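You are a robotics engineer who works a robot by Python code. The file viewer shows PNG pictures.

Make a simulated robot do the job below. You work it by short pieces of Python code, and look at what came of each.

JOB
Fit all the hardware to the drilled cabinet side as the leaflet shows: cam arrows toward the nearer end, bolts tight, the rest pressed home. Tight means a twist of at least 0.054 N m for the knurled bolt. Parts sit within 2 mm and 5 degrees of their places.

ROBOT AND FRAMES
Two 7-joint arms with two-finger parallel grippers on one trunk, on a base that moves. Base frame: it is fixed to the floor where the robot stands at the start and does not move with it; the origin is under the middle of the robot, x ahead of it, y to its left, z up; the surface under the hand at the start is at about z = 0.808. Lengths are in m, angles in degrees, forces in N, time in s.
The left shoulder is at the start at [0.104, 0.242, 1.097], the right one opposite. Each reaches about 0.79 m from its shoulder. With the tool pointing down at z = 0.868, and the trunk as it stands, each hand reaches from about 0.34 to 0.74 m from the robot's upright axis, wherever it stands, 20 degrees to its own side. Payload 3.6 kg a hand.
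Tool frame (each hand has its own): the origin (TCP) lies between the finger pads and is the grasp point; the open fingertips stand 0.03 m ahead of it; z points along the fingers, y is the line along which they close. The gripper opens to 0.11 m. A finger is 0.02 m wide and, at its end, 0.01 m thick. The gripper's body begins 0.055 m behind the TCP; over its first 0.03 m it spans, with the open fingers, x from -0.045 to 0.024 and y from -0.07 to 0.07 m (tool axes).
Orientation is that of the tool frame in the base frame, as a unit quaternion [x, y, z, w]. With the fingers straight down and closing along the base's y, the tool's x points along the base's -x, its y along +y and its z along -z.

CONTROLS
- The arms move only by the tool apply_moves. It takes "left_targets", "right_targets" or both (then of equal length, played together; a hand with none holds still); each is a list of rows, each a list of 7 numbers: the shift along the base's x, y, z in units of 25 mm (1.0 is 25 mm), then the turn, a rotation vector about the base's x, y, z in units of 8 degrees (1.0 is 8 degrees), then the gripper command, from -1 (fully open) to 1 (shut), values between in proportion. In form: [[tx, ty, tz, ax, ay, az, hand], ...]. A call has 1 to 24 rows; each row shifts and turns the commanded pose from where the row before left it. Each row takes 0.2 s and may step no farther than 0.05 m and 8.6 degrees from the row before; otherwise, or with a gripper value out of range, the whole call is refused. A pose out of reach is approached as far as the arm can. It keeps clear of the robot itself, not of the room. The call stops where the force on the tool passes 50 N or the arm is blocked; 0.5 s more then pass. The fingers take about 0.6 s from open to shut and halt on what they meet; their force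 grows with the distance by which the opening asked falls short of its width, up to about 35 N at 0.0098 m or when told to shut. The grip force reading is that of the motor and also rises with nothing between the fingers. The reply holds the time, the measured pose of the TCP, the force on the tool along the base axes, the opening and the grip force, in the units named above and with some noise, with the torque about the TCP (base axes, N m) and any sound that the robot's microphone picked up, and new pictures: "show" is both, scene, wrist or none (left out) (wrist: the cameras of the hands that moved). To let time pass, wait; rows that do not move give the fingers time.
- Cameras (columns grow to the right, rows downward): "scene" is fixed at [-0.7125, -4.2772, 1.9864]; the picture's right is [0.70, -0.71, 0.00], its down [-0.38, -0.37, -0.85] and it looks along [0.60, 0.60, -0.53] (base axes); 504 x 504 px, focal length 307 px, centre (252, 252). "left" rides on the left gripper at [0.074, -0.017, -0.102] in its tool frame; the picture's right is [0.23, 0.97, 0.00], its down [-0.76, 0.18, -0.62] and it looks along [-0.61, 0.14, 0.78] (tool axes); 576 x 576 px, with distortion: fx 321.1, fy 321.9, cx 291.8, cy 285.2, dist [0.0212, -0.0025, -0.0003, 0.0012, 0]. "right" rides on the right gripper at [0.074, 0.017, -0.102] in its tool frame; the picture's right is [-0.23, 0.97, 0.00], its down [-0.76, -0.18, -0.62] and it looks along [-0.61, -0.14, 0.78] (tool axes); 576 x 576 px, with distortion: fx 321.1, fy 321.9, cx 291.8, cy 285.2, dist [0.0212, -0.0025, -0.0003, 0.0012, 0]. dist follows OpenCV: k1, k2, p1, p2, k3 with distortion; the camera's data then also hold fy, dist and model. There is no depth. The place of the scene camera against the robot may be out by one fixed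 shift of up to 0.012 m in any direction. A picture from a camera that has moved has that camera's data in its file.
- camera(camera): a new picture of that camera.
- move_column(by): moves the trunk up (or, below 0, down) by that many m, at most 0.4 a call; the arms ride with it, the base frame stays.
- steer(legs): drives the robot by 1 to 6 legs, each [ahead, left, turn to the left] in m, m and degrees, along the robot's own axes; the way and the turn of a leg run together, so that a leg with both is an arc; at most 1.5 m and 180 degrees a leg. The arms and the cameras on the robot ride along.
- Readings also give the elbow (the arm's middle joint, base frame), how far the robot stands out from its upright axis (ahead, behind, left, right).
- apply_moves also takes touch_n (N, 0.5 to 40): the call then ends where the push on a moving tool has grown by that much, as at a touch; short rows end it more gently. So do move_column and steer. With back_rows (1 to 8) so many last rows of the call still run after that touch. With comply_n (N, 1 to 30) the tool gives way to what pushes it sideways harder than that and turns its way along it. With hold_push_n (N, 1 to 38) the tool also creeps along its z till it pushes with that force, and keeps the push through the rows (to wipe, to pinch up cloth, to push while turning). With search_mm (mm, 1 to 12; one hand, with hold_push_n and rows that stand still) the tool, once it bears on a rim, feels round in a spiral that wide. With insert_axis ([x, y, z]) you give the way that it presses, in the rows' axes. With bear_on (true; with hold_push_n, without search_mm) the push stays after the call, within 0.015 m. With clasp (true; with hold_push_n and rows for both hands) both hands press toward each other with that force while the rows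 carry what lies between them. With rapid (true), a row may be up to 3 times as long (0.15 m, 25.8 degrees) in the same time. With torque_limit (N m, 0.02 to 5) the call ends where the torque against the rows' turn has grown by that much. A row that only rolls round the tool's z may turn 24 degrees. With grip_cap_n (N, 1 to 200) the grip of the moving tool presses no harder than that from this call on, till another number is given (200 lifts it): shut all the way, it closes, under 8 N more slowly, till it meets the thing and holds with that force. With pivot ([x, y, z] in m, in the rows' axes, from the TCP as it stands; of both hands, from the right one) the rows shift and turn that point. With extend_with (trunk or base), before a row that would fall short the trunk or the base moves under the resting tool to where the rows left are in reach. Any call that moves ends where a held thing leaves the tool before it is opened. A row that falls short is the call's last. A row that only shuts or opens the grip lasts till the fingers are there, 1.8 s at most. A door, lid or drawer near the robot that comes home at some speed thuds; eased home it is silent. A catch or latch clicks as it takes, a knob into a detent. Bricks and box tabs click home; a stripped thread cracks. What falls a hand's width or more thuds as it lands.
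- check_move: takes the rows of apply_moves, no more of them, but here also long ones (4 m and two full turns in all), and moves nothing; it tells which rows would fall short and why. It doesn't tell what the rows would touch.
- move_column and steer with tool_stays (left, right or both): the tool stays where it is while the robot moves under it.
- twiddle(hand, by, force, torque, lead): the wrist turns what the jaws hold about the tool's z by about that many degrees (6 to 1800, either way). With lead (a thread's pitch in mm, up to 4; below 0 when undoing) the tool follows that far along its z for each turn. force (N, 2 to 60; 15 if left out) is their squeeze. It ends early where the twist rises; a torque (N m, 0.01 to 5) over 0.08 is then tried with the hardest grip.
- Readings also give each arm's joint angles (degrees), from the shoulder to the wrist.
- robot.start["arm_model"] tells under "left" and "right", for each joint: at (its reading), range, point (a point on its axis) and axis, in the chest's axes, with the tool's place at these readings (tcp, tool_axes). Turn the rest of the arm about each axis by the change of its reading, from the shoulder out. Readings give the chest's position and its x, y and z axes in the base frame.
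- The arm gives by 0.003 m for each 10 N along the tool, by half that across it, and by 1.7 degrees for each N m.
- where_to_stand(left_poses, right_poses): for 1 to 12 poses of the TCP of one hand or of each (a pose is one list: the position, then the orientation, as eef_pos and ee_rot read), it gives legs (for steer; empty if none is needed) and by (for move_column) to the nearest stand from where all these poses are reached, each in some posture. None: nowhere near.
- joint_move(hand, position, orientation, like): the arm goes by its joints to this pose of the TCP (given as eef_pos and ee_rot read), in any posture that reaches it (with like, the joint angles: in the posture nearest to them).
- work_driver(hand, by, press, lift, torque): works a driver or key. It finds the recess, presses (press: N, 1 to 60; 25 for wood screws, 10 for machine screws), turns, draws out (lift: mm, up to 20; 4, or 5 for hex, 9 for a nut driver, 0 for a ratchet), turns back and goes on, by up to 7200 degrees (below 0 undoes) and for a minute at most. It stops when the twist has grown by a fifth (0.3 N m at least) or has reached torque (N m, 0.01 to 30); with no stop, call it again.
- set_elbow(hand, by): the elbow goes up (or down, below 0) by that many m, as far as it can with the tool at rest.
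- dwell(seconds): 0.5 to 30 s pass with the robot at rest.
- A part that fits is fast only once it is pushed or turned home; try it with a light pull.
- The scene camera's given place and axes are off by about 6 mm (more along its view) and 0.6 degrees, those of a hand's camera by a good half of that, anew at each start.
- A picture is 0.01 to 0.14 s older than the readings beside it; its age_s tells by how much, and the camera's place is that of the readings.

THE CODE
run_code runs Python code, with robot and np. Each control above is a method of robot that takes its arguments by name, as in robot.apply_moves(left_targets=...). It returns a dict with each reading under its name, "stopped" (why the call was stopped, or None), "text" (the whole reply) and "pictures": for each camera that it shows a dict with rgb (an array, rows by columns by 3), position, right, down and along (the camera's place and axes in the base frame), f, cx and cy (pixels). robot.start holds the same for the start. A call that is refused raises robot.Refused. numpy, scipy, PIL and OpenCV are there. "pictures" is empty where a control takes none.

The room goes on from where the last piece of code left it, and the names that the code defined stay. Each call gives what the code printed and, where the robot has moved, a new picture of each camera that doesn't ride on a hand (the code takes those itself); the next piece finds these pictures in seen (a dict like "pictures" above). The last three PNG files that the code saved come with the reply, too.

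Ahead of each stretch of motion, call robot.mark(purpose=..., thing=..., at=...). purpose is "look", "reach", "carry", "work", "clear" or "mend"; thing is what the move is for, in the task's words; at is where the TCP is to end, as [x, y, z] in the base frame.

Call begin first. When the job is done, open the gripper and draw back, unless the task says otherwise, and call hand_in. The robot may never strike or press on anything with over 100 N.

Request:
begin()

```text
The code runs in /workdir/runs/start0.
t: 0.0
left_eef_pos: [0.4434, 0.2769, 1.0968]
left_ee_rot: [0.001, 1.0, -0.001, 0.002]
left_force: [0.2, 0.1, -0.5]
left_ft_torque: [-0.02, -0.02, 0.0]
left_width: 0.1097
left_finger_force: 0.0
left_joint angles: [137.9, 57.2, -96.3, 110.4, 163.8, -131.9, 103.7]
left_elbow: [0.267, 0.4859, 1.2024]
right_eef_pos: [0.4086, -0.0513, 1.1467]
right_ee_rot: [-0.001, 1.0, 0.0, 0.0]
right_force: [0.4, -0.4, -0.5]
right_ft_torque: [-0.01, 0.0, 0.03]
right_width: 0.1102
right_finger_force: 0.0
right_joint angles: [142.9, 21.3, -91.4, 99.8, -91.6, 118.5, -139.9]
right_elbow: [0.3354, -0.3307, 1.2903]
trunk travel left (down, up): [-0.215, 0.548]
robot x, y, heading: [-0.0025, -0.001, 0.2]
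stands out: [0.498, 0.275, 0.556, 0.384]
chest position: [0.0851, -0.0005, 1.1017]
chest axes: [[0.9721, 0.0, -0.2347], [0.0, 1.0, -0.0001], [0.2347, 0.0001, 0.9721]]
at 0 s; pictures: scene
```

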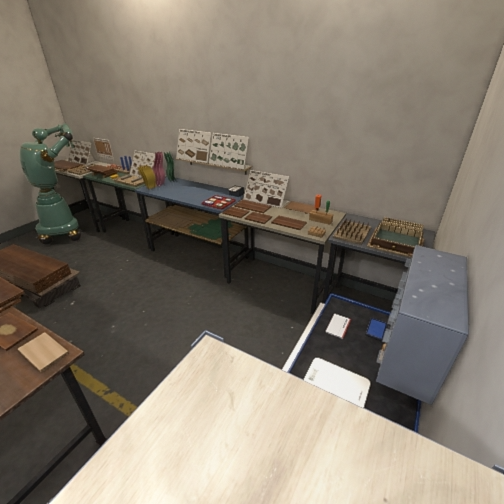

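```python
from PIL import Image
import cv2, json
print(robot.start.keys())
print(robot.start['arm_model'])
def save(p,name,scale=1):
    im=Image.fromarray(p['rgb'])
    if scale!=1: im=im.resize((int(im.width*scale),int(im.height*scale)),Image.LANCZOS)
    im.save(name)
P={}
for c in ['left','right']:
    r=robot.camera(camera=c)
    p=r['pictures'][c]; P[c+'0']=p
    print({k:v for k,v in p.items() if k!='rgb'})
    save(p,c+'.png',2)
s=robot.start['pictures']['scene']['rgb']
Image.fromarray(s[110:250,10:170]).resize((1120,980),Image.LANCZOS).save('sc.png')
```

```text
dict_keys(['stopped', 'text', 't', 'left_eef_pos', 'left_ee_rot', 'left_force', 'left_ft_torque', 'left_width', 'left_finger_force', 'left_joint angles', 'left_elbow', 'right_eef_pos', 'right_ee_rot', 'right_force', 'right_ft_torque', 'right_width', 'right_finger_force', 'right_joint angles', 'right_elbow', 'trunk travel left (down, up)', 'robot x, y, heading', 'stands out', 'chest position', 'chest axes', 'pictures', 'arm_model'])
{'left': {'at': [137.94, 57.19, -96.25, 110.42, 163.77, -131.85, 103.65], 'range': [[-66.0, 170.0], [-23.0, 147.0], [-147.0, 147.0], [2.0, 144.0], [-164.0, 164.0], [-164.0, 164.0], [-172.0, 172.0]], 'point': [[0.0193, 0.1736, 0.0002], [0.0193, 0.2416, 0.0002], [0.0532, 0.3203, 0.0379], [0.1511, 0.4881, 0.1417], [0.2112, 0.432, 0.1927], [0.3039, 0.2758, 0.2657], [0.317, 0.2758, 0.2122]], 'axis': [[0.0, -1.0, -0.0001], [-0.7428, -0.0001, 0.6695], [-0.3627, -0.8405, -0.4026], [0.6771, 0.0591, -0.7335], [-0.4735, 0.798, -0.3728], [-0.9361, 0.2049, 0.2859], [-0.2378, -0.0008, 0.9713]], 'slides': [False, False, False, False, False, False, False], 'tcp': [0.3491, 0.2759, 0.0811], 'tool_axes': [[-0.9713, 0.0011, -0.2378], [0.0009, 1.0, 0.0011], [0.2378, 0.0008, -0.9713]]}, 'right': {'at':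 [142.93, 21.28, -91.43, 99.77, -91.58, 118.49, -139.87], 'range': [[-66.0, 170.0], [-23.0, 147.0], [-147.0, 147.0], [2.0, 144.0], [-164.0, 164.0], [-164.0, 164.0], [-172.0, 172.0]], 'point': [[0.0193, -0.1738, 0.0001], [0.0193, -0.2418, 0.0001], [0.0718, -0.2758, 0.0697], [0.2014, -0.3279, 0.2402], [0.2316, -0.2434, 0.2762], [0.2589, -0.0516, 0.3045], [0.2718, -0.0516, 0.2511]], 'axis': [[0.0, -1.0, -0.0001], [0.7982, 0.0001, -0.6024], [0.5613, -0.3629, 0.7438], [-0.7925, 0.0231, 0.6094], [0.1397, 0.9796, 0.1445], [-0.4251, 0.6622, -0.6171], [0.2347, 0.0002, -0.9721]], 'slides': [False, False, False, False, False, False, False], 'tcp': [0.3035, -0.0516, 0.1198], 'tool_axes': [[-0.9721, 0.0001, -0.2347], [0.0, 1.0, 0.0002], [0.2347, 0.0002, -0.9721]]}}
{'position': array([0.368 , 0.2583, 1.1975]), 'right': array([-2.262e-01,  9.741e-01, -7.000e-04]), 'down': array([0.7598, 0.1769, 0.6257]), 'along': array([ 0.6096,  0.141 , -0.7801]), 'f': 321.1, 'cx': 291.8, 'cy': 285.2, 'fy': 321.9, 'dist': array([ 0.0212, -0.0025, -0.0003,  0.0012,  0.    ]), 'model': 'radial', 'age_s': 0.09}
{'position': array([ 0.3352, -0.0337,  1.2492]), 'right': array([ 0.2267,  0.9739, -0.0011]), 'down': array([ 0.7615, -0.1765,  0.6237]), 'along': array([ 0.6073, -0.1422, -0.7817]), 'f': 321.1, 'cx': 291.8, 'cy': 285.2, 'fy': 321.9, 'dist': array([ 0.0212, -0.0025, -0.0003,  0.0012,  0.    ]), 'model': 'radial', 'age_s': 0.093}
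at 0 s; pictures: left.png, right.png, sc.png
```

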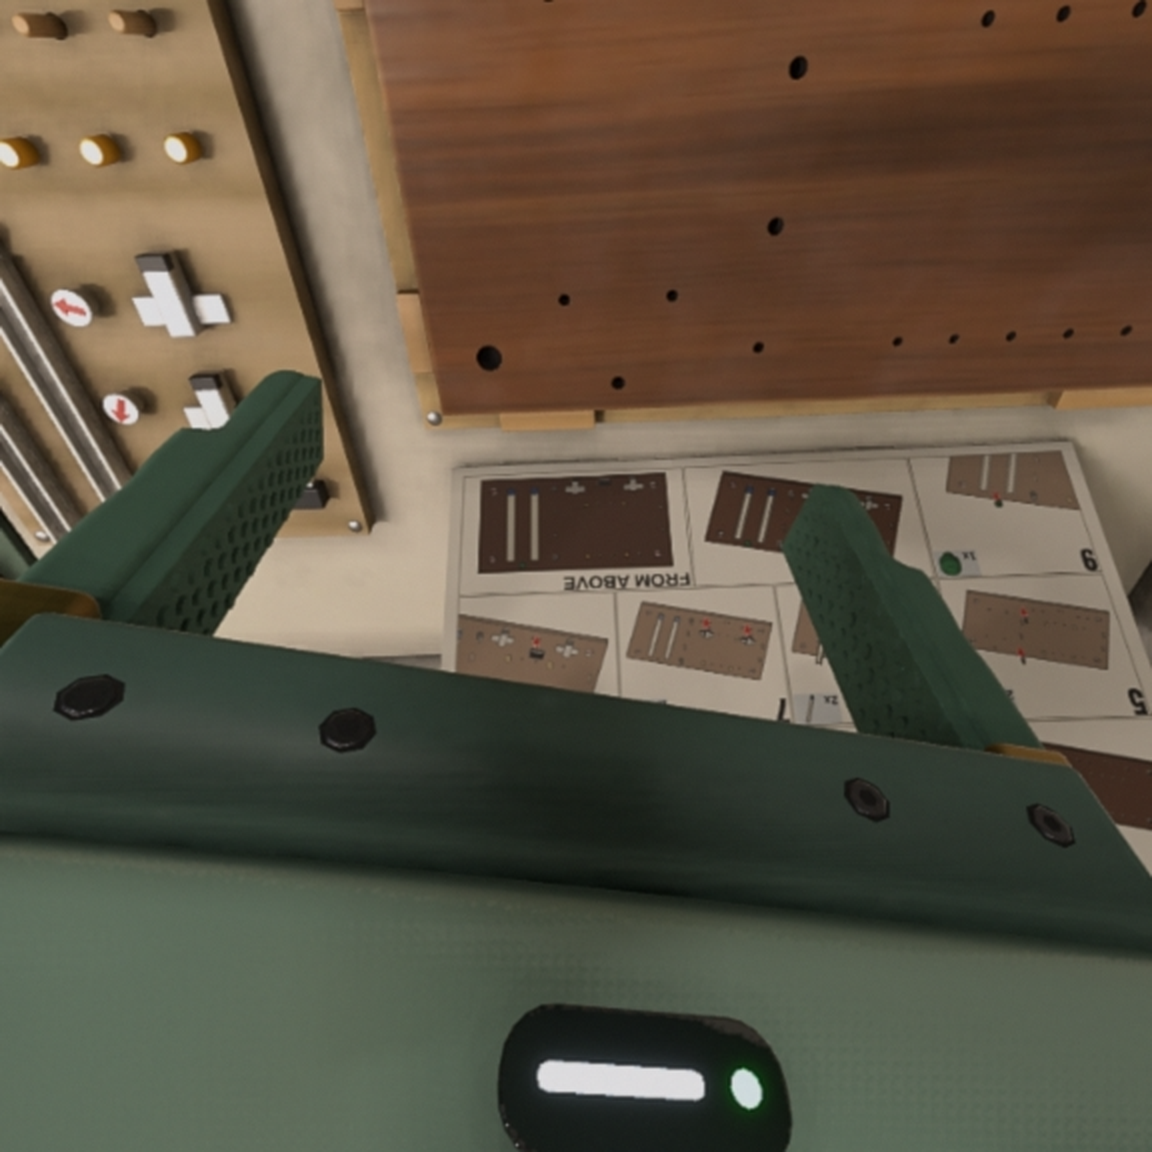

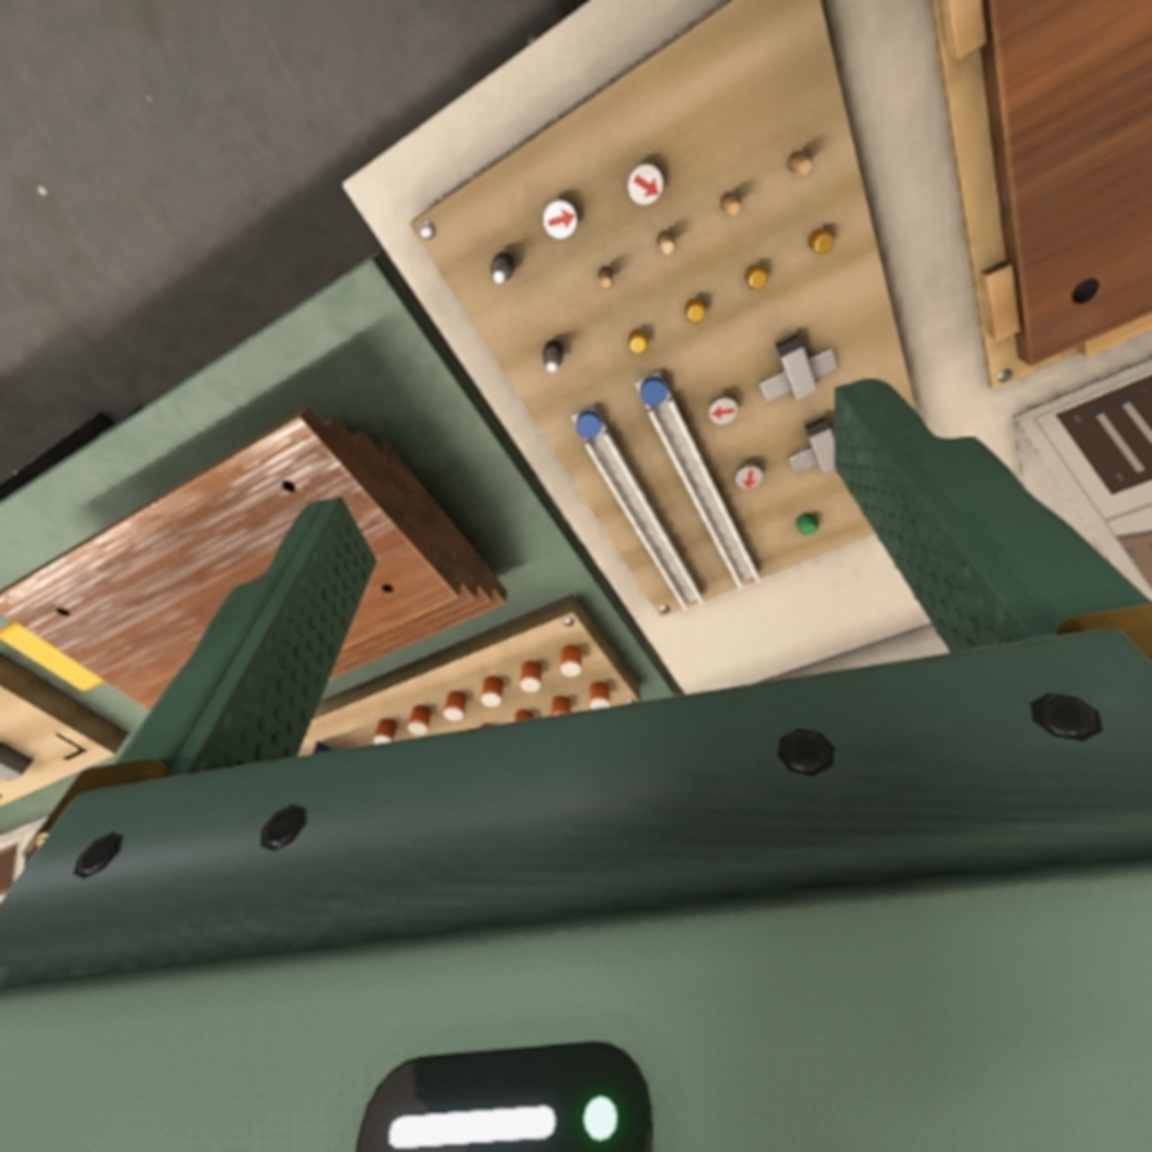

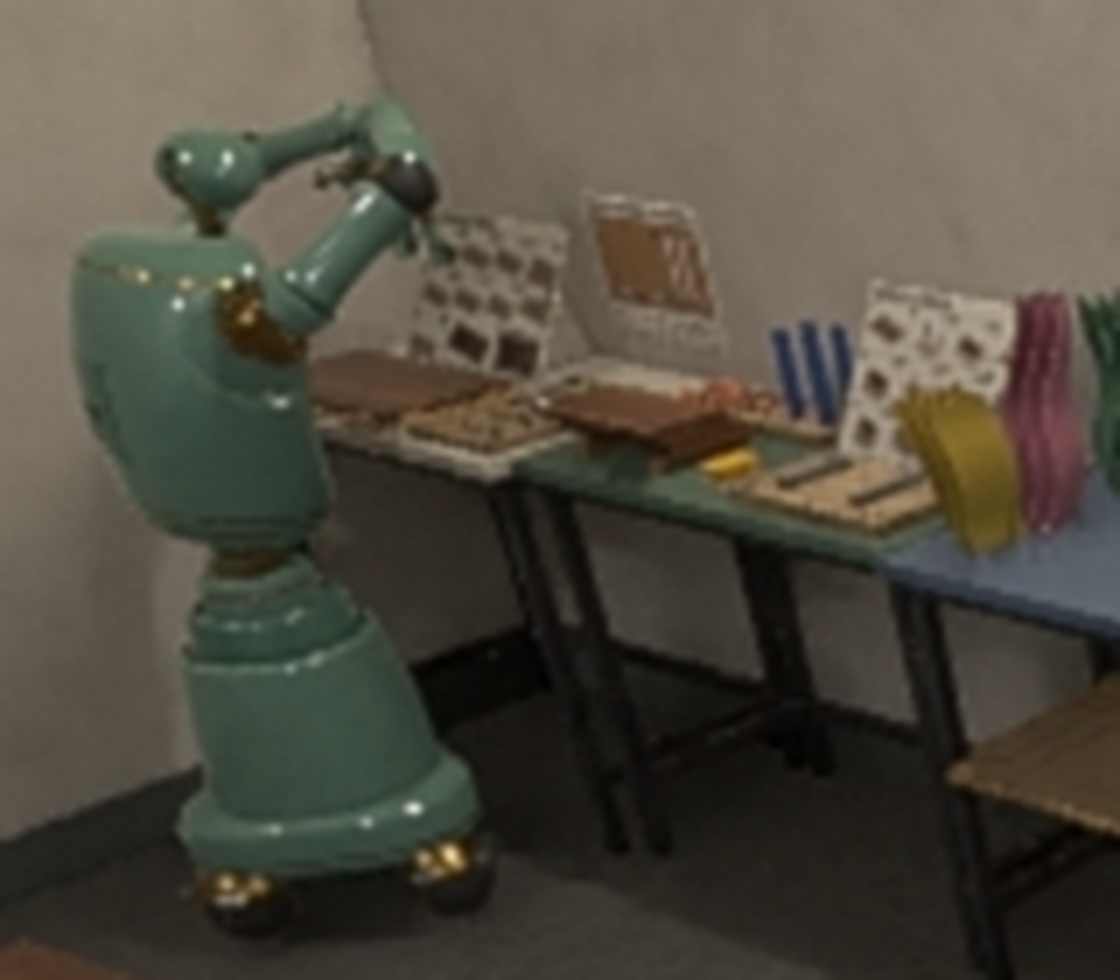

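```python
from scipy.spatial.transform import Rotation as Rot
def camR(p): return np.array([p['right'],p['down'],p['along']])
def K(p): return np.array([[p['f'],0,p['cx']],[0,p.get('fy',p['f']),p['cy']],[0,0,1.]])
def proj(p,X):
    X=np.atleast_2d(np.array(X,float)); c=(X-p['position'])@camR(p).T
    x=c[:,0]/c[:,2]; y=c[:,1]/c[:,2]
    d=p.get('dist',np.zeros(5)); r2=x*x+y*y
    k=1+d[0]*r2+d[1]*r2*r2
    xd=x*k+2*d[2]*x*y+d[3]*(r2+2*x*x); yd=y*k+d[2]*(r2+2*y*y)+2*d[3]*x*y
    uv=np.stack([p['f']*xd+p['cx'],p.get('fy',p['f'])*yd+p['cy']],1)
    uv[(c[:,2]<=0)|(r2>3)]=-1000
    return uv
def ray(p,uv):
    uv=np.atleast_2d(np.array(uv,float))
    n=cv2.undistortPoints(uv.reshape(-1,1,2),K(p),np.array(p.get('dist',np.zeros(5)))).reshape(-1,2)
    d=np.c_[n,np.ones(len(n))]@camR(p)
    return d/np.linalg.norm(d,axis=1,keepdims=True)
def back(p,uv,z):
    d=ray(p,uv); t=(z-p['position'][2])/d[:,2]
    return p['position']+d*t[:,None]
def tri(obs):
    A=np.zeros((3,3));b=np.zeros(3)
    for p,uv in obs:
        d=ray(p,uv)[0]; M=np.eye(3)-np.outer(d,d); A+=M; b+=M@p['position']
    X=np.linalg.solve(A,b)
    return X,[np.round(proj(p,X)[0]-np.array(uv),2) for p,uv in obs]
def ortho(p,xr,yr,z,res=0.0005,grid=0.05,name=None):
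    # image: up = +x, left = +y
    xs=np.arange(xr[1],xr[0],-res); ys=np.arange(yr[1],yr[0],-res)
    Y,X=np.meshgrid(ys,xs)
    uv=proj(p,np.c_[X.ravel(),Y.ravel(),np.full(X.size,z)]).astype(np.float32)
    im=cv2.remap(p['rgb'],uv[:,0].reshape(X.shape),uv[:,1].reshape(X.shape),cv2.INTER_CUBIC)
    im=np.ascontiguousarray(im)
    if grid:
        for x in np.arange(np.ceil(xr[0]/grid)*grid,xr[1],grid):
            r=int(round((xr[1]-x)/res)); cv2.line(im,(0,r),(12,r),(0,255,255),1); cv2.putText(im,'%.3f'%x,(14,r+4),0,0.4,(0,255,255),1)
        for y in np.arange(np.ceil(yr[0]/grid)*grid,yr[1],grid):
            c=int(round((yr[1]-y)/res)); cv2.line(im,(c,0),(c,12),(0,255,255),1); cv2.putText(im,'%.3f'%y,(c-20,24),0,0.4,(0,255,255),1)
        for x in np.arange(np.ceil(xr[0]/grid)*grid,xr[1],grid):
            for y in np.arange(np.ceil(yr[0]/grid)*grid,yr[1],grid):
                cv2.circle(im,(int(round((yr[1]-y)/res)),int(round((xr[1]-x)/res))),1,(0,255,255),-1)
    if name: Image.fromarray(im).save(name)
    return im
ortho(P['left0'],(0.25,0.9),(-0.2,0.8),0.808,0.0008,name='a.png')
ortho(P['right0'],(0.25,0.9),(-0.4,0.4),0.808,0.0007,name='b.png')
# triangulate
for n,a,b in [('cam hole',(489,358),(1085,291)),('arrow',(71,307),(723,411)),('arrow2',(121,409),(749,477)),('pin',(180,147),(821,240)),('dowel',(125,22),(800,160)),('screw',(354,526),None),('screwjig',(434,418),(1003,376)),('corner',(443,414),(1031,362))]:
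    if b: print(n,tri([(P['left0'],np.array(a)/2-.25),(P['right0'],np.array(b)/2-.25)]))
```

```text
cam hole (array([0.51446623, 0.23552633, 0.83303361]), [array([-0.25,  1.2 ]), array([ 0.02, -1.17])])
arrow (array([0.53729287, 0.01501624, 0.83945702]), [array([-0.16,  2.18]), array([-0.2 , -1.69])])
arrow2 (array([0.59292815, 0.02845422, 0.8399132 ]), [array([-0.22,  1.68]), array([-0.21, -1.36])])
pin (array([0.44799917, 0.0807124 , 0.83430254]), [array([-0.05,  1.46]), array([-0.01, -1.15])])
dowel (array([0.40524155, 0.06826304, 0.83924512]), [array([0.02, 0.6 ]), array([-0.01, -0.44])])
screwjig (array([0.56745227, 0.20560168, 0.81740257]), [array([-0.25,  1.36]), array([-0.1 , -1.28])])
corner (array([0.55433208, 0.2129722 , 0.83303988]), [array([-0.11,  0.61]), array([-0.07, -0.56])])
at 0 s; pictures: a.png, b.png
```

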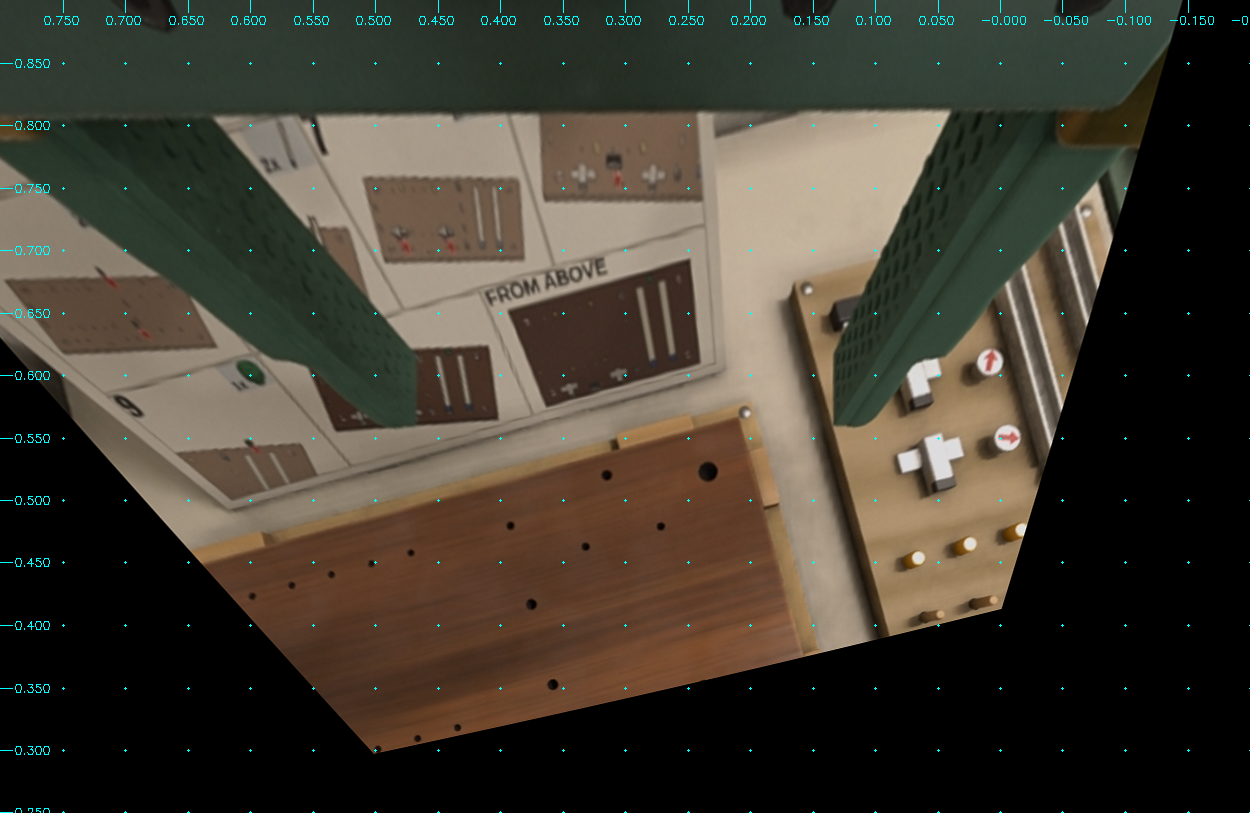

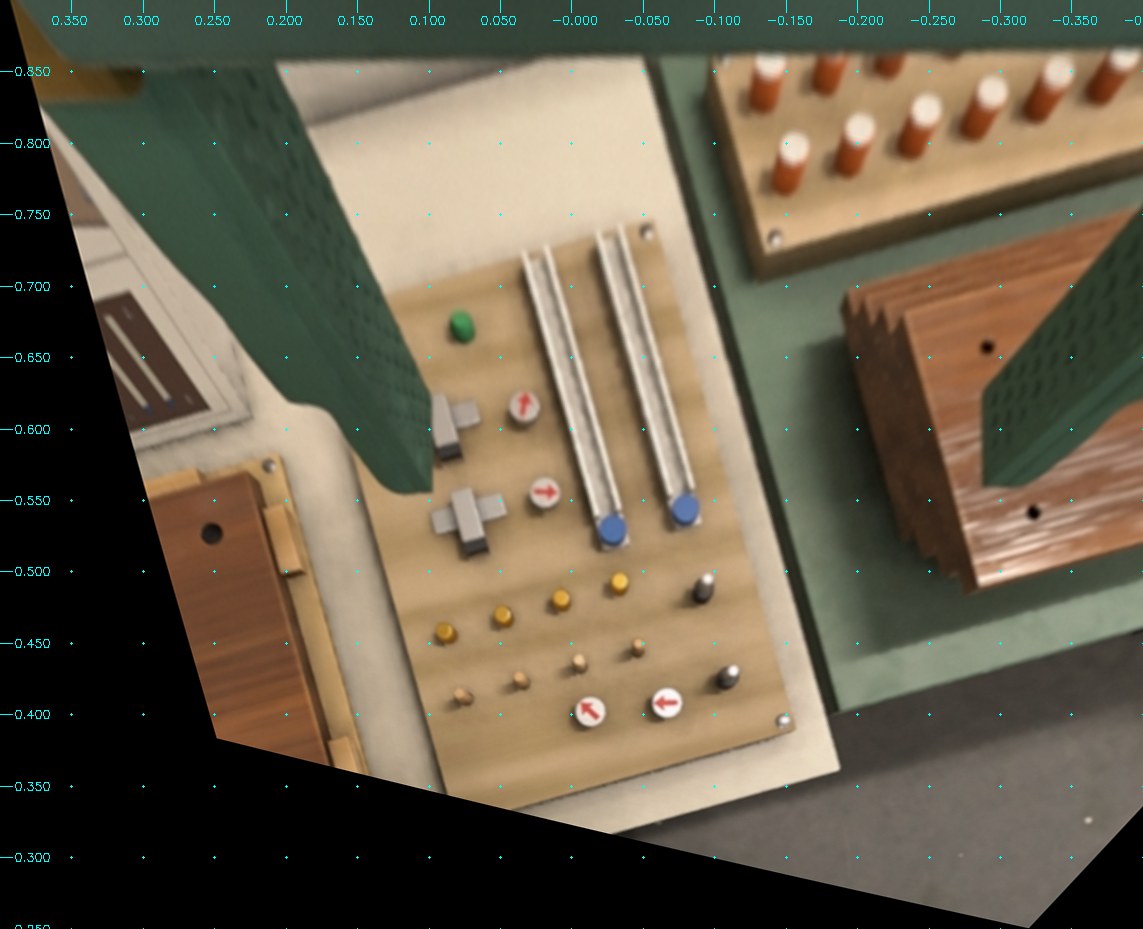

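```python
p=P['left0']
br=back(p,np.array([456,466])/2,0.812)[0]; bl=back(p,np.array([1074,440])/2,0.812)[0]
print(br,bl,np.linalg.norm(bl-br),np.degrees(np.arctan2(*(bl-br)[[0,1]])))
def planeN(p,a,b):
    r=ray(p,np.array([a,b])/2); n=np.cross(r[0],r[1]); return n/np.linalg.norm(n)
n1=planeN(p,(456,466),(442,665)); n2=planeN(p,(909,460),(934,575)); n3=planeN(p,(1074,440),(1150,665))
print(np.cross(n1,n3)/np.linalg.norm(np.cross(n1,n3)),np.cross(n1,n2)/np.linalg.norm(np.cross(n1,n2)))
th=np.radians(15.3)
U=np.array([np.cos(th),np.sin(th),0]);V=np.array([-np.sin(th),np.cos(th),0]);Z=np.array([0,0,1.])
def uv2b(u,v,z): return u*U+v*V+z*Z
def b2uv(X): X=np.array(X); return np.stack([X@U,X@V,X@Z],-1)
print(b2uv(br),b2uv(bl))
def planeview(p,O,ex,ey,w,h,res,name=None):
    a=np.arange(0,w,res); b=np.arange(0,h,res)
    A,B=np.meshgrid(a,b)
    X=O+A.reshape(-1,1)*ex+B.reshape(-1,1)*ey
    uv=proj(p,X).astype(np.float32)
    im=cv2.remap(p['rgb'],uv[:,0].reshape(A.shape),uv[:,1].reshape(A.shape),cv2.INTER_CUBIC)
    if name: Image.fromarray(im).save(name)
    return im
up=np.cross(n1,n3); up/=np.linalg.norm(up); up*=np.sign(up[2]); print(b2uv(up))
planeview(p,bl+up*0.34+V*0.02,-V,-up,0.45,0.36,0.0004,'a.png')
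sp=robot.start['pictures']['scene']
print(proj(sp,[br,bl,br+up*0.3,bl+up*0.3]))
print((proj(sp,[br,bl,br+up*0.3,bl+up*0.3])-[10,110])*7)
```

```text
[0.60046232 0.22283295 0.812     ] [0.49049561 0.61534335 0.812     ] 0.40762371119137875 -15.650880715111978
[0.48360143 0.12379587 0.86648961] [0.48867626 0.12368239 0.86365397]
[0.63797999 0.05648935 0.812     ] [0.63548371 0.46410542 0.812     ]
[ 0.49912774 -0.00820116  0.86648961]
[[ 81.8894501  164.2257011 ]
 [ 62.97925037 160.1471628 ]
 [ 86.42693732 141.85431939]
 [ 67.21237163 138.6356625 ]]
[[503.22615073 379.57990771]
 [370.85475257 351.03013961]
 [534.98856124 222.98023574]
 [400.48660143 200.4496375 ]]
at 0 s; pictures: a.png
```

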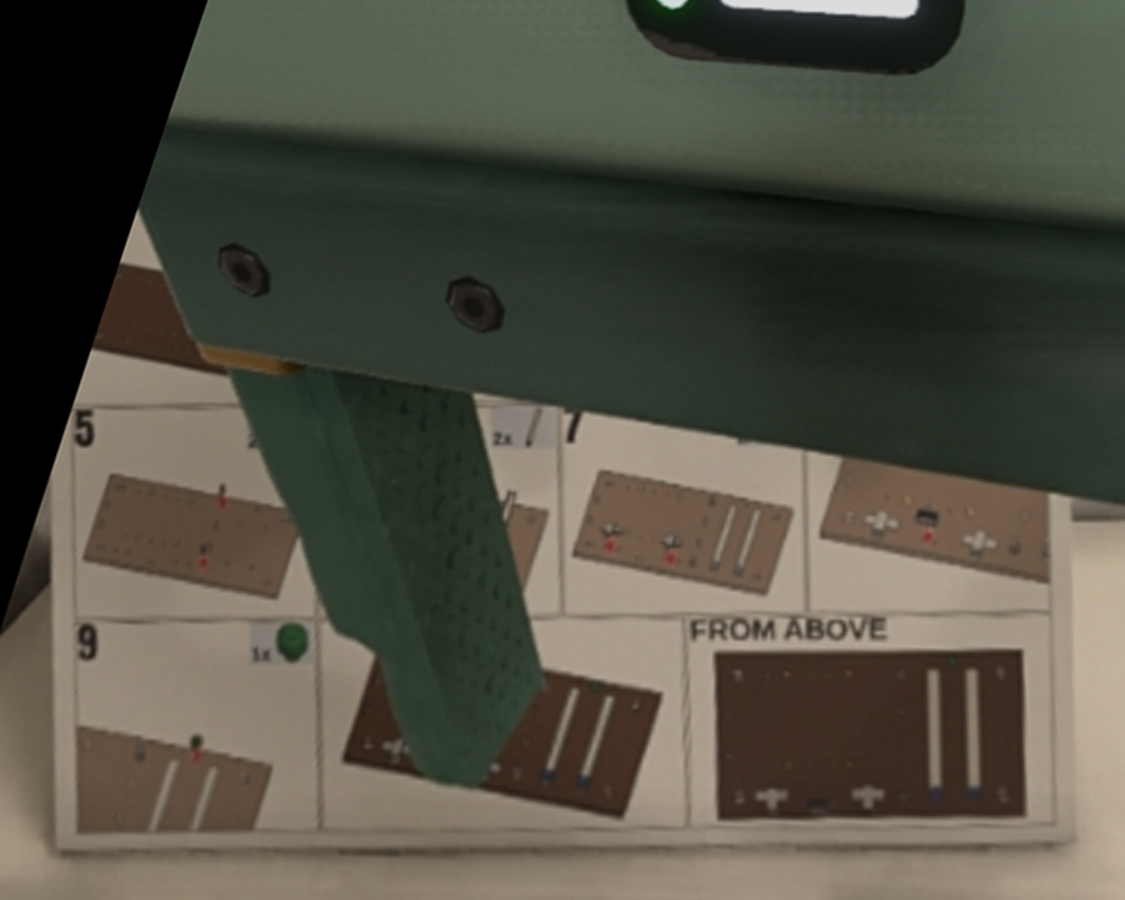

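```python
import time
th=np.radians(15.5)
U=np.array([np.cos(th),np.sin(th),0]);V=np.array([-np.sin(th),np.cos(th),0])
S={'last':robot.start,'grip':{'left':-1.0,'right':-1.0},'log':[]}
R0=Rot.from_matrix(np.array([[-1,0,0],[0,1,0],[0,0,-1.]]))
def Rtool(yaw=0,pitch=0,roll=0):
    # yaw in bench frame (deg), pitch forward (fingers toward +u)
    return Rot.from_euler('z',np.degrees(th)+yaw,degrees=True)*Rot.from_euler('y',-pitch,degrees=True)*Rot.from_euler('x',roll,degrees=True)*R0
def pose(h='left',r=None):
    r=r or S['last']; return np.array(r[h+'_eef_pos'],float),Rot.from_quat(r[h+'_ee_rot'])
def upd(r):
    if 'left_eef_pos' in r: S['last']=r
    return r
def g_of(w): return float(np.clip(1-2*w/0.11,-1,1))
def mkrows(p0,r0,way,g0,step=0.03,rstep=7.0,n=None,ease=True,blend=0.0):
    # way: list of (pos,rot,grip); smooth path through the way points
    ps=[np.array(p0)]+[np.array(w[0],float) for w in way]; rs=[r0]+[w[1] for w in way]; gs=[g0]+[w[2] for w in way]
    L=[max(np.linalg.norm(ps[i+1]-ps[i])/step,np.degrees((rs[i+1]*rs[i].inv()).magnitude())/rstep,1e-6) for i in range(len(way))]
    cum=np.r_[0,np.cumsum(L)]; T=cum[-1]
    if n is None: n=max(1,int(np.ceil(T+(1.0 if (ease and T>1.5) else 0)-1e-6)))
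    if ease and n>=3:
        w=np.ones(n); w[0]=w[-1]=0.5
    else: w=np.ones(n)
    s=np.r_[0,np.cumsum(w)]/w.sum()*T
    def at(t):
        t=min(max(t,0),T)
        i=min(np.searchsorted(cum,t,side='right')-1,len(L)-1); f=(t-cum[i])/L[i]
        return ps[i]+(ps[i+1]-ps[i])*f, Rot.from_rotvec((rs[i+1]*rs[i].inv()).as_rotvec()*f)*rs[i], gs[i]+(gs[i+1]-gs[i])*f
    rows=[];pp,rr=ps[0],rs[0]
    for k in range(1,n+1):
        p,r,g=at(s[k])
        if blend and k<n:
            b=min(blend,s[k],T-s[k]); p=(at(s[k]-b)[0]+2*p+at(s[k]+b)[0])/4
        rows.append(list((p-pp)/0.025)+list(np.degrees((r*rr.inv()).as_rotvec())/8)+[float(g)])
        pp,rr=p,r
    return [[float(x) for x in row] for row in rows]
def brief(r,h='left'):
    p,q=pose(h,r)
    e=(Rot.from_euler('z',-th)*q*R0.inv()).as_euler('ZYX',degrees=True)
    print('t',r['t'],h,'uvz',np.round(b2uv(p),4),'ypr',np.round(e*[1,-1,1],1),'F',r[h+'_force'],'T',r[h+'_ft_torque'],'w',r[h+'_width'],'gf',r[h+'_finger_force'],'q',r[h+'_joint angles'],'stopped',r['stopped'])
def snap(h='left',n=4):
    ps=[robot.camera(camera=h) for i in range(n)]
    pics=[x['pictures'][h] for x in ps]
    p=dict(pics[-1]); p['rgb']=np.round(np.mean([x['rgb'].astype(float) for x in pics],0)).astype(np.uint8)
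    for k in ['position','right','down','along']: p[k]=np.mean([x[k] for x in pics],0)
    p['raw']=pics; p['reply']=ps[-1]
    return p
CAMT={'left':np.array([0.074,-0.017,-0.102]),'right':np.array([0.074,0.017,-0.102])}
def tcp_for_cam(c,R,h='left'): return c-R.apply(CAMT[h])
p0,r0=pose()
looks=[(uv2b(0.50,0.25,1.08),Rtool(-6,27)),(uv2b(0.52,0.25,1.08),Rtool(-6,45)),(uv2b(0.55,0.25,1.10),Rtool(-6,60))]
way=[(tcp_for_cam(c,R),R,-1) for c,R in looks]
for w in way: 
    tip=b2uv(w[0]+w[1].apply([0,0,0.03])); print(b2uv(w[0]),tip,'clear',-(tip[0]-0.637)*0.866+(tip[2]-0.812)*0.5)
rows=mkrows(p0,r0,way,-1)
print(len(rows))
print(robot.check_move(left_targets=rows)['text'])
r=robot.camera(camera='left'); print(r.keys()); print(r['text'])
```

```text
[0.61340363 0.25517444 1.02271263] [0.62694873 0.25375079 0.99598244] clear 0.10069561628424407
[0.64554602 0.25389822 1.06020101] [0.66664302 0.25168084 1.03898781] clear 0.08782304959846148
[0.67642498 0.25380584 1.11308588] [0.70226342 0.25109011 1.09808588] clear 0.08652482182489266
12
every row is in reach
dict_keys(['stopped', 'text', 'taken', 'pictures'])
taken
at 0 s; pictures: scene
```

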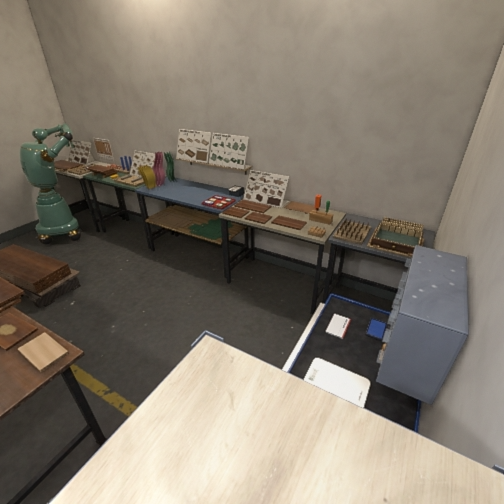

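```python
def go(way,h='left',step=0.03,rstep=7.0,n=None,ease=True,blend=0.0,start=None,quiet=False,extra=None,**kw):
    p0,r0=start or pose(h)
    rows=mkrows(p0,r0,way,S['grip'][h],step,rstep,n,ease,blend)
    if extra: rows+=extra
    r=None
    for i in range(0,len(rows),24):
        r=upd(robot.apply_moves(**{h+'_targets':rows[i:i+24]},**kw))
        if r['stopped']: break
    S['grip'][h]=rows[-1][6]
    if not quiet: brief(r,h)
    return r
c,R=uv2b(0.515,0.25,1.06),Rtool(-6,28)
t=tcp_for_cam(c,R)
robot.mark(purpose='look',thing='leaflet',at=list(map(float,t)))
r=go([(t,R,-1)])
print(r['text']); print(t)
P['L1']=snap()
LO=uv2b(0.637,0.475,0.812)+0.32*(0.5*U+0.866*Z); Lup=0.5*U+0.866*Z
planeview(P['L1'],LO,-V,-Lup,0.43,0.33,0.0003,'a.png')
save(P['L1'],'b.png',2)
```

```text
t 2.6 left uvz [0.6309 0.2538 1.0071] ypr [-6.2 27.7 -0.1] F [0.2, 0.1, -0.2] T [0.0, 0.03, 0.03] w 0.1097 gf 0.0 q [111.6, 76.2, -84.8, 110.7, 107.0, -97.8, 74.0] stopped None
t: 2.6
left_eef_pos: [0.5401, 0.4132, 1.0071]
left_ee_rot: [-0.079, 0.968, 0.019, 0.239]
left_force: [0.2, 0.1, -0.2]
left_ft_torque: [0.0, 0.03, 0.03]
left_width: 0.1097
left_finger_force: 0.0
left_joint angles: [111.6, 76.2, -84.8, 110.7, 107.0, -97.8, 74.0]
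left_elbow: [0.2036, 0.5353, 1.1149]
right_eef_pos: [0.4085, -0.0513, 1.1468]
right_ee_rot: [-0.001, 1.0, 0.0, -0.001]
right_force: [0.6, 0.5, 0.9]
right_ft_torque: [0.02, -0.01, 0.01]
right_width: 0.1102
right_finger_force: 0.1
right_joint angles: [142.9, 21.3, -91.4, 99.7, -91.6, 118.5, -139.9]
right_elbow: [0.3354, -0.3307, 1.2903]
left joints allow a turn about the tool's z of: [240.0, -100.0]
trunk travel left (down, up): [-0.215, 0.548]
robot x, y, heading: [-0.0025, -0.001, 0.2]
stands out: [0.572, 0.275, 0.604, 0.384]
chest position: [0.0851, -0.0004, 1.1017]
chest axes: [[0.9721, 0.0, -0.2347], [0.0, 1.0, -0.0001], [0.2347, 0.0001, 0.9721]]
[0.5383257  0.41398962 1.00468024]
at 3 s; pictures: scene, a.png, b.png
```

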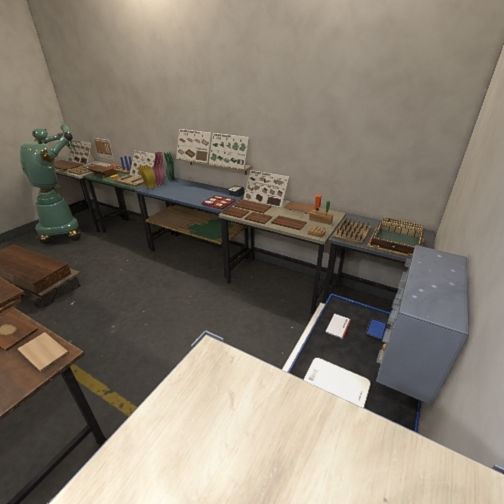

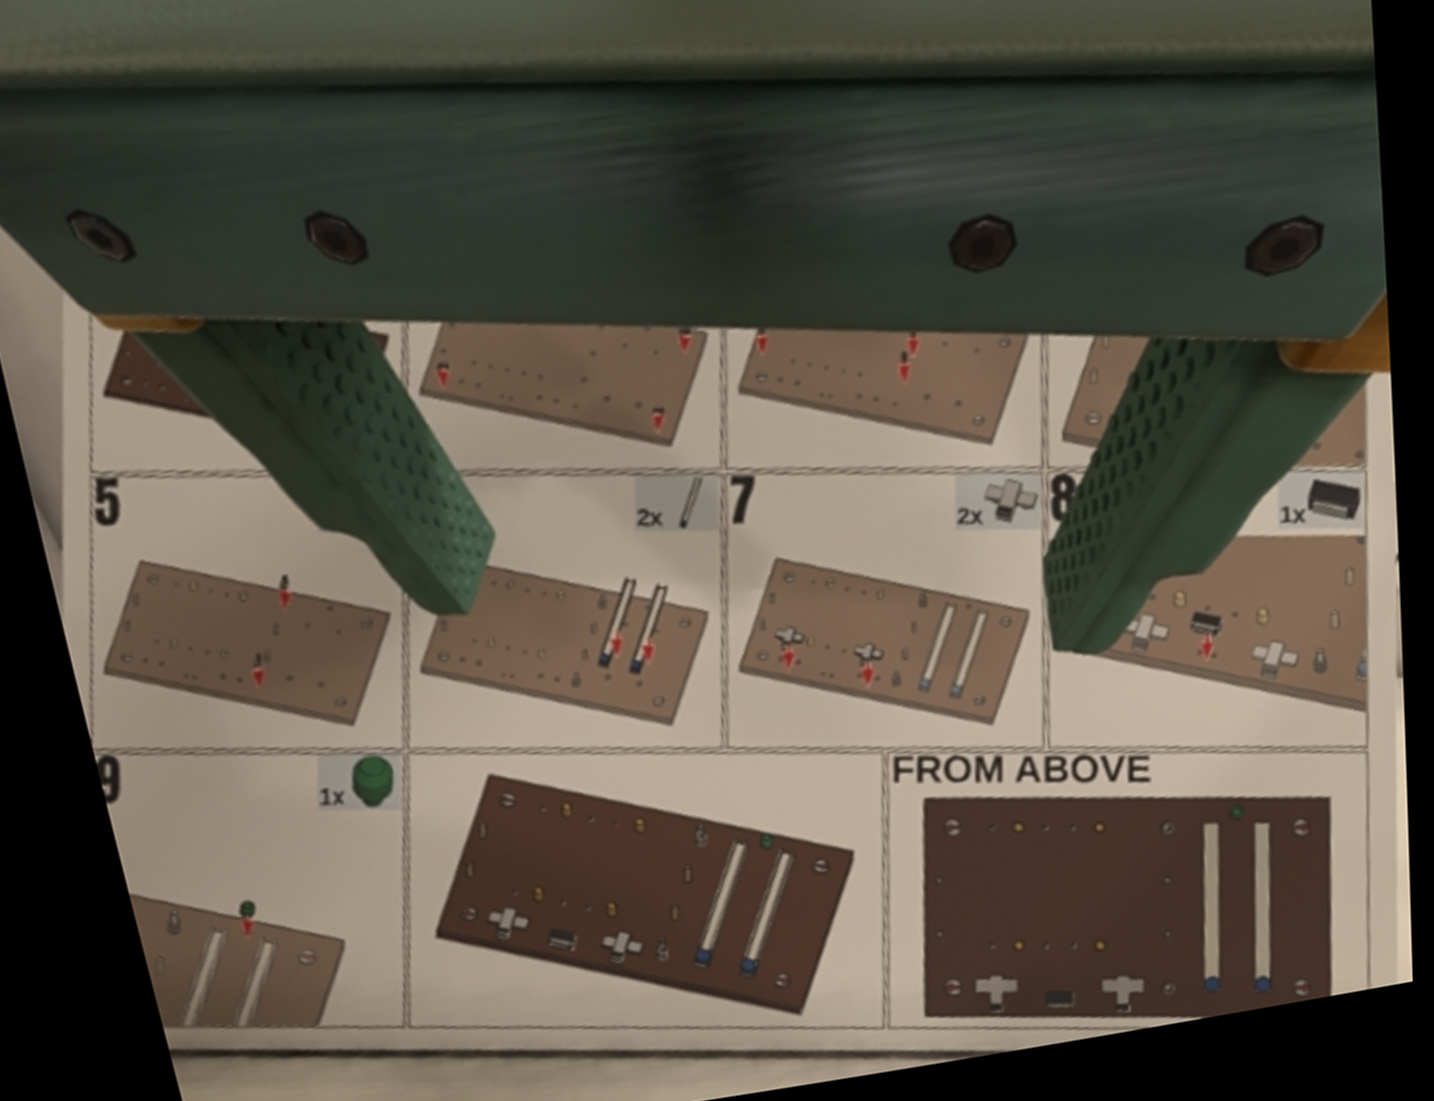

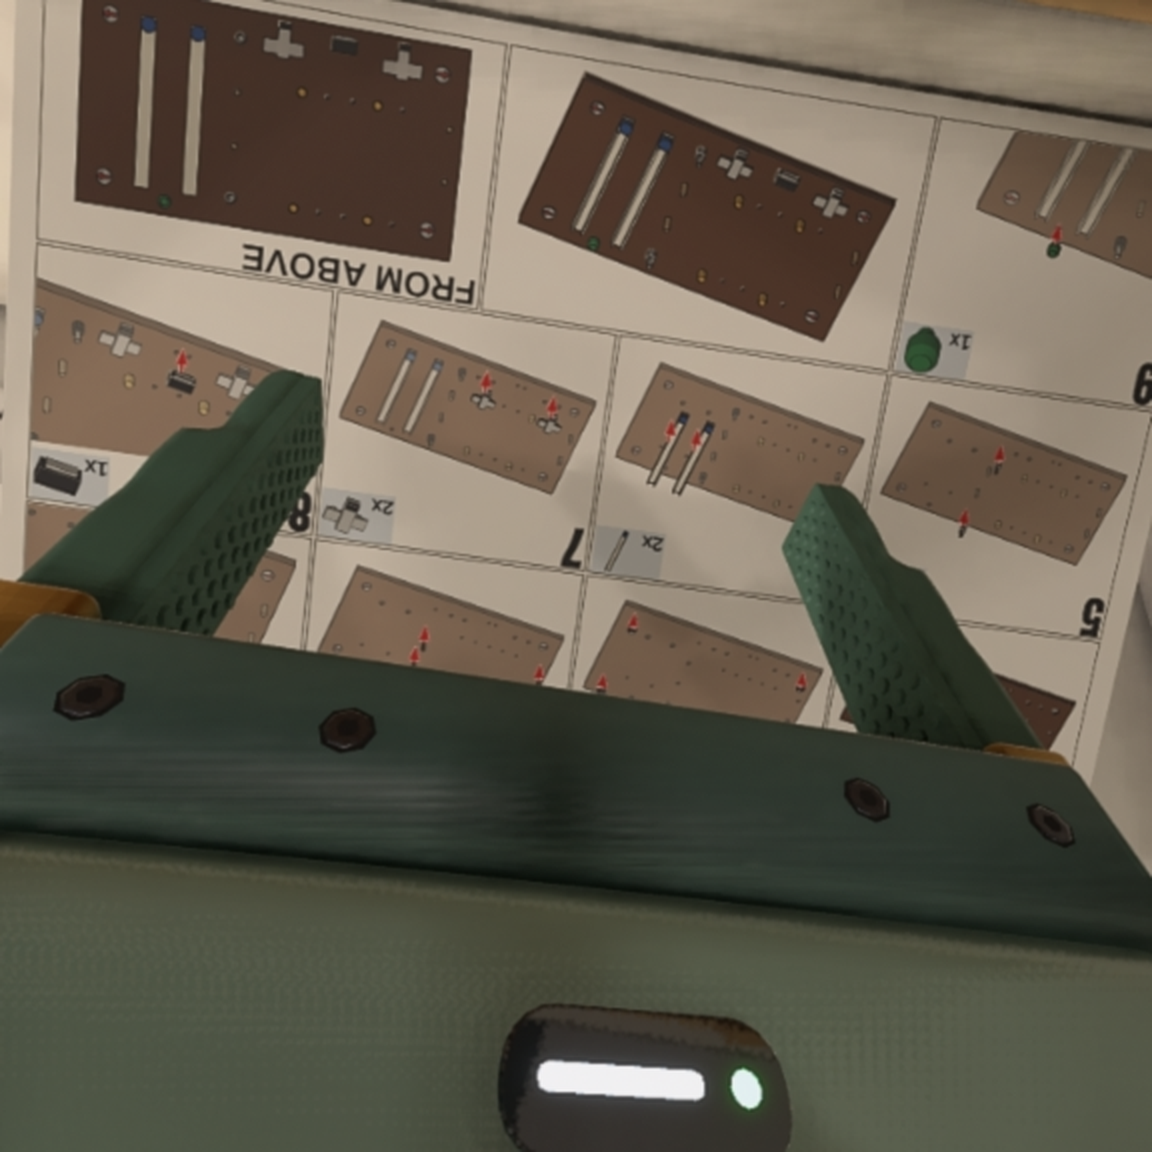

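```python
def leaf(p,x0,y0,x1,y1,name,res=0.0001):
    return planeview(p,LO-V*x0*0.0003-Lup*y0*0.0003,-V,-Lup,(x1-x0)*0.0003,(y1-y0)*0.0003,res,name)
leaf(P['L1'],890,750,1370,1040,'a.png')
leaf(P['L1'],410,750,890,1040,'b.png')
c,R=uv2b(0.545,0.25,1.10),Rtool(-6,52)
t=tcp_for_cam(c,R); tip=b2uv(t+R.apply([0,0,0.03])); print(tip,-(tip[0]-0.637)*0.866+(tip[2]-0.812)*0.5)
robot.mark(purpose='look',thing='leaflet',at=list(map(float,t)))
r=go([(t,R,-1)])
P['L2']=snap()
planeview(P['L2'],LO,-V,-Lup,0.43,0.25,0.0003,'c.png')
```

```text
[0.69553396 0.25127188 1.07704548] 0.08183233329284872
t 4.2 left uvz [0.6713 0.2538 1.0933] ypr [-6.1 52.3  0.4] F [-0.1, -0.5, 0.6] T [0.02, 0.06, -0.01] w 0.1097 gf 0.1 q [112.1, 77.6, -77.9, 113.2, 86.7, -84.7, 71.9] stopped None
at 4 s; pictures: scene, a.png, b.png, c.png
```

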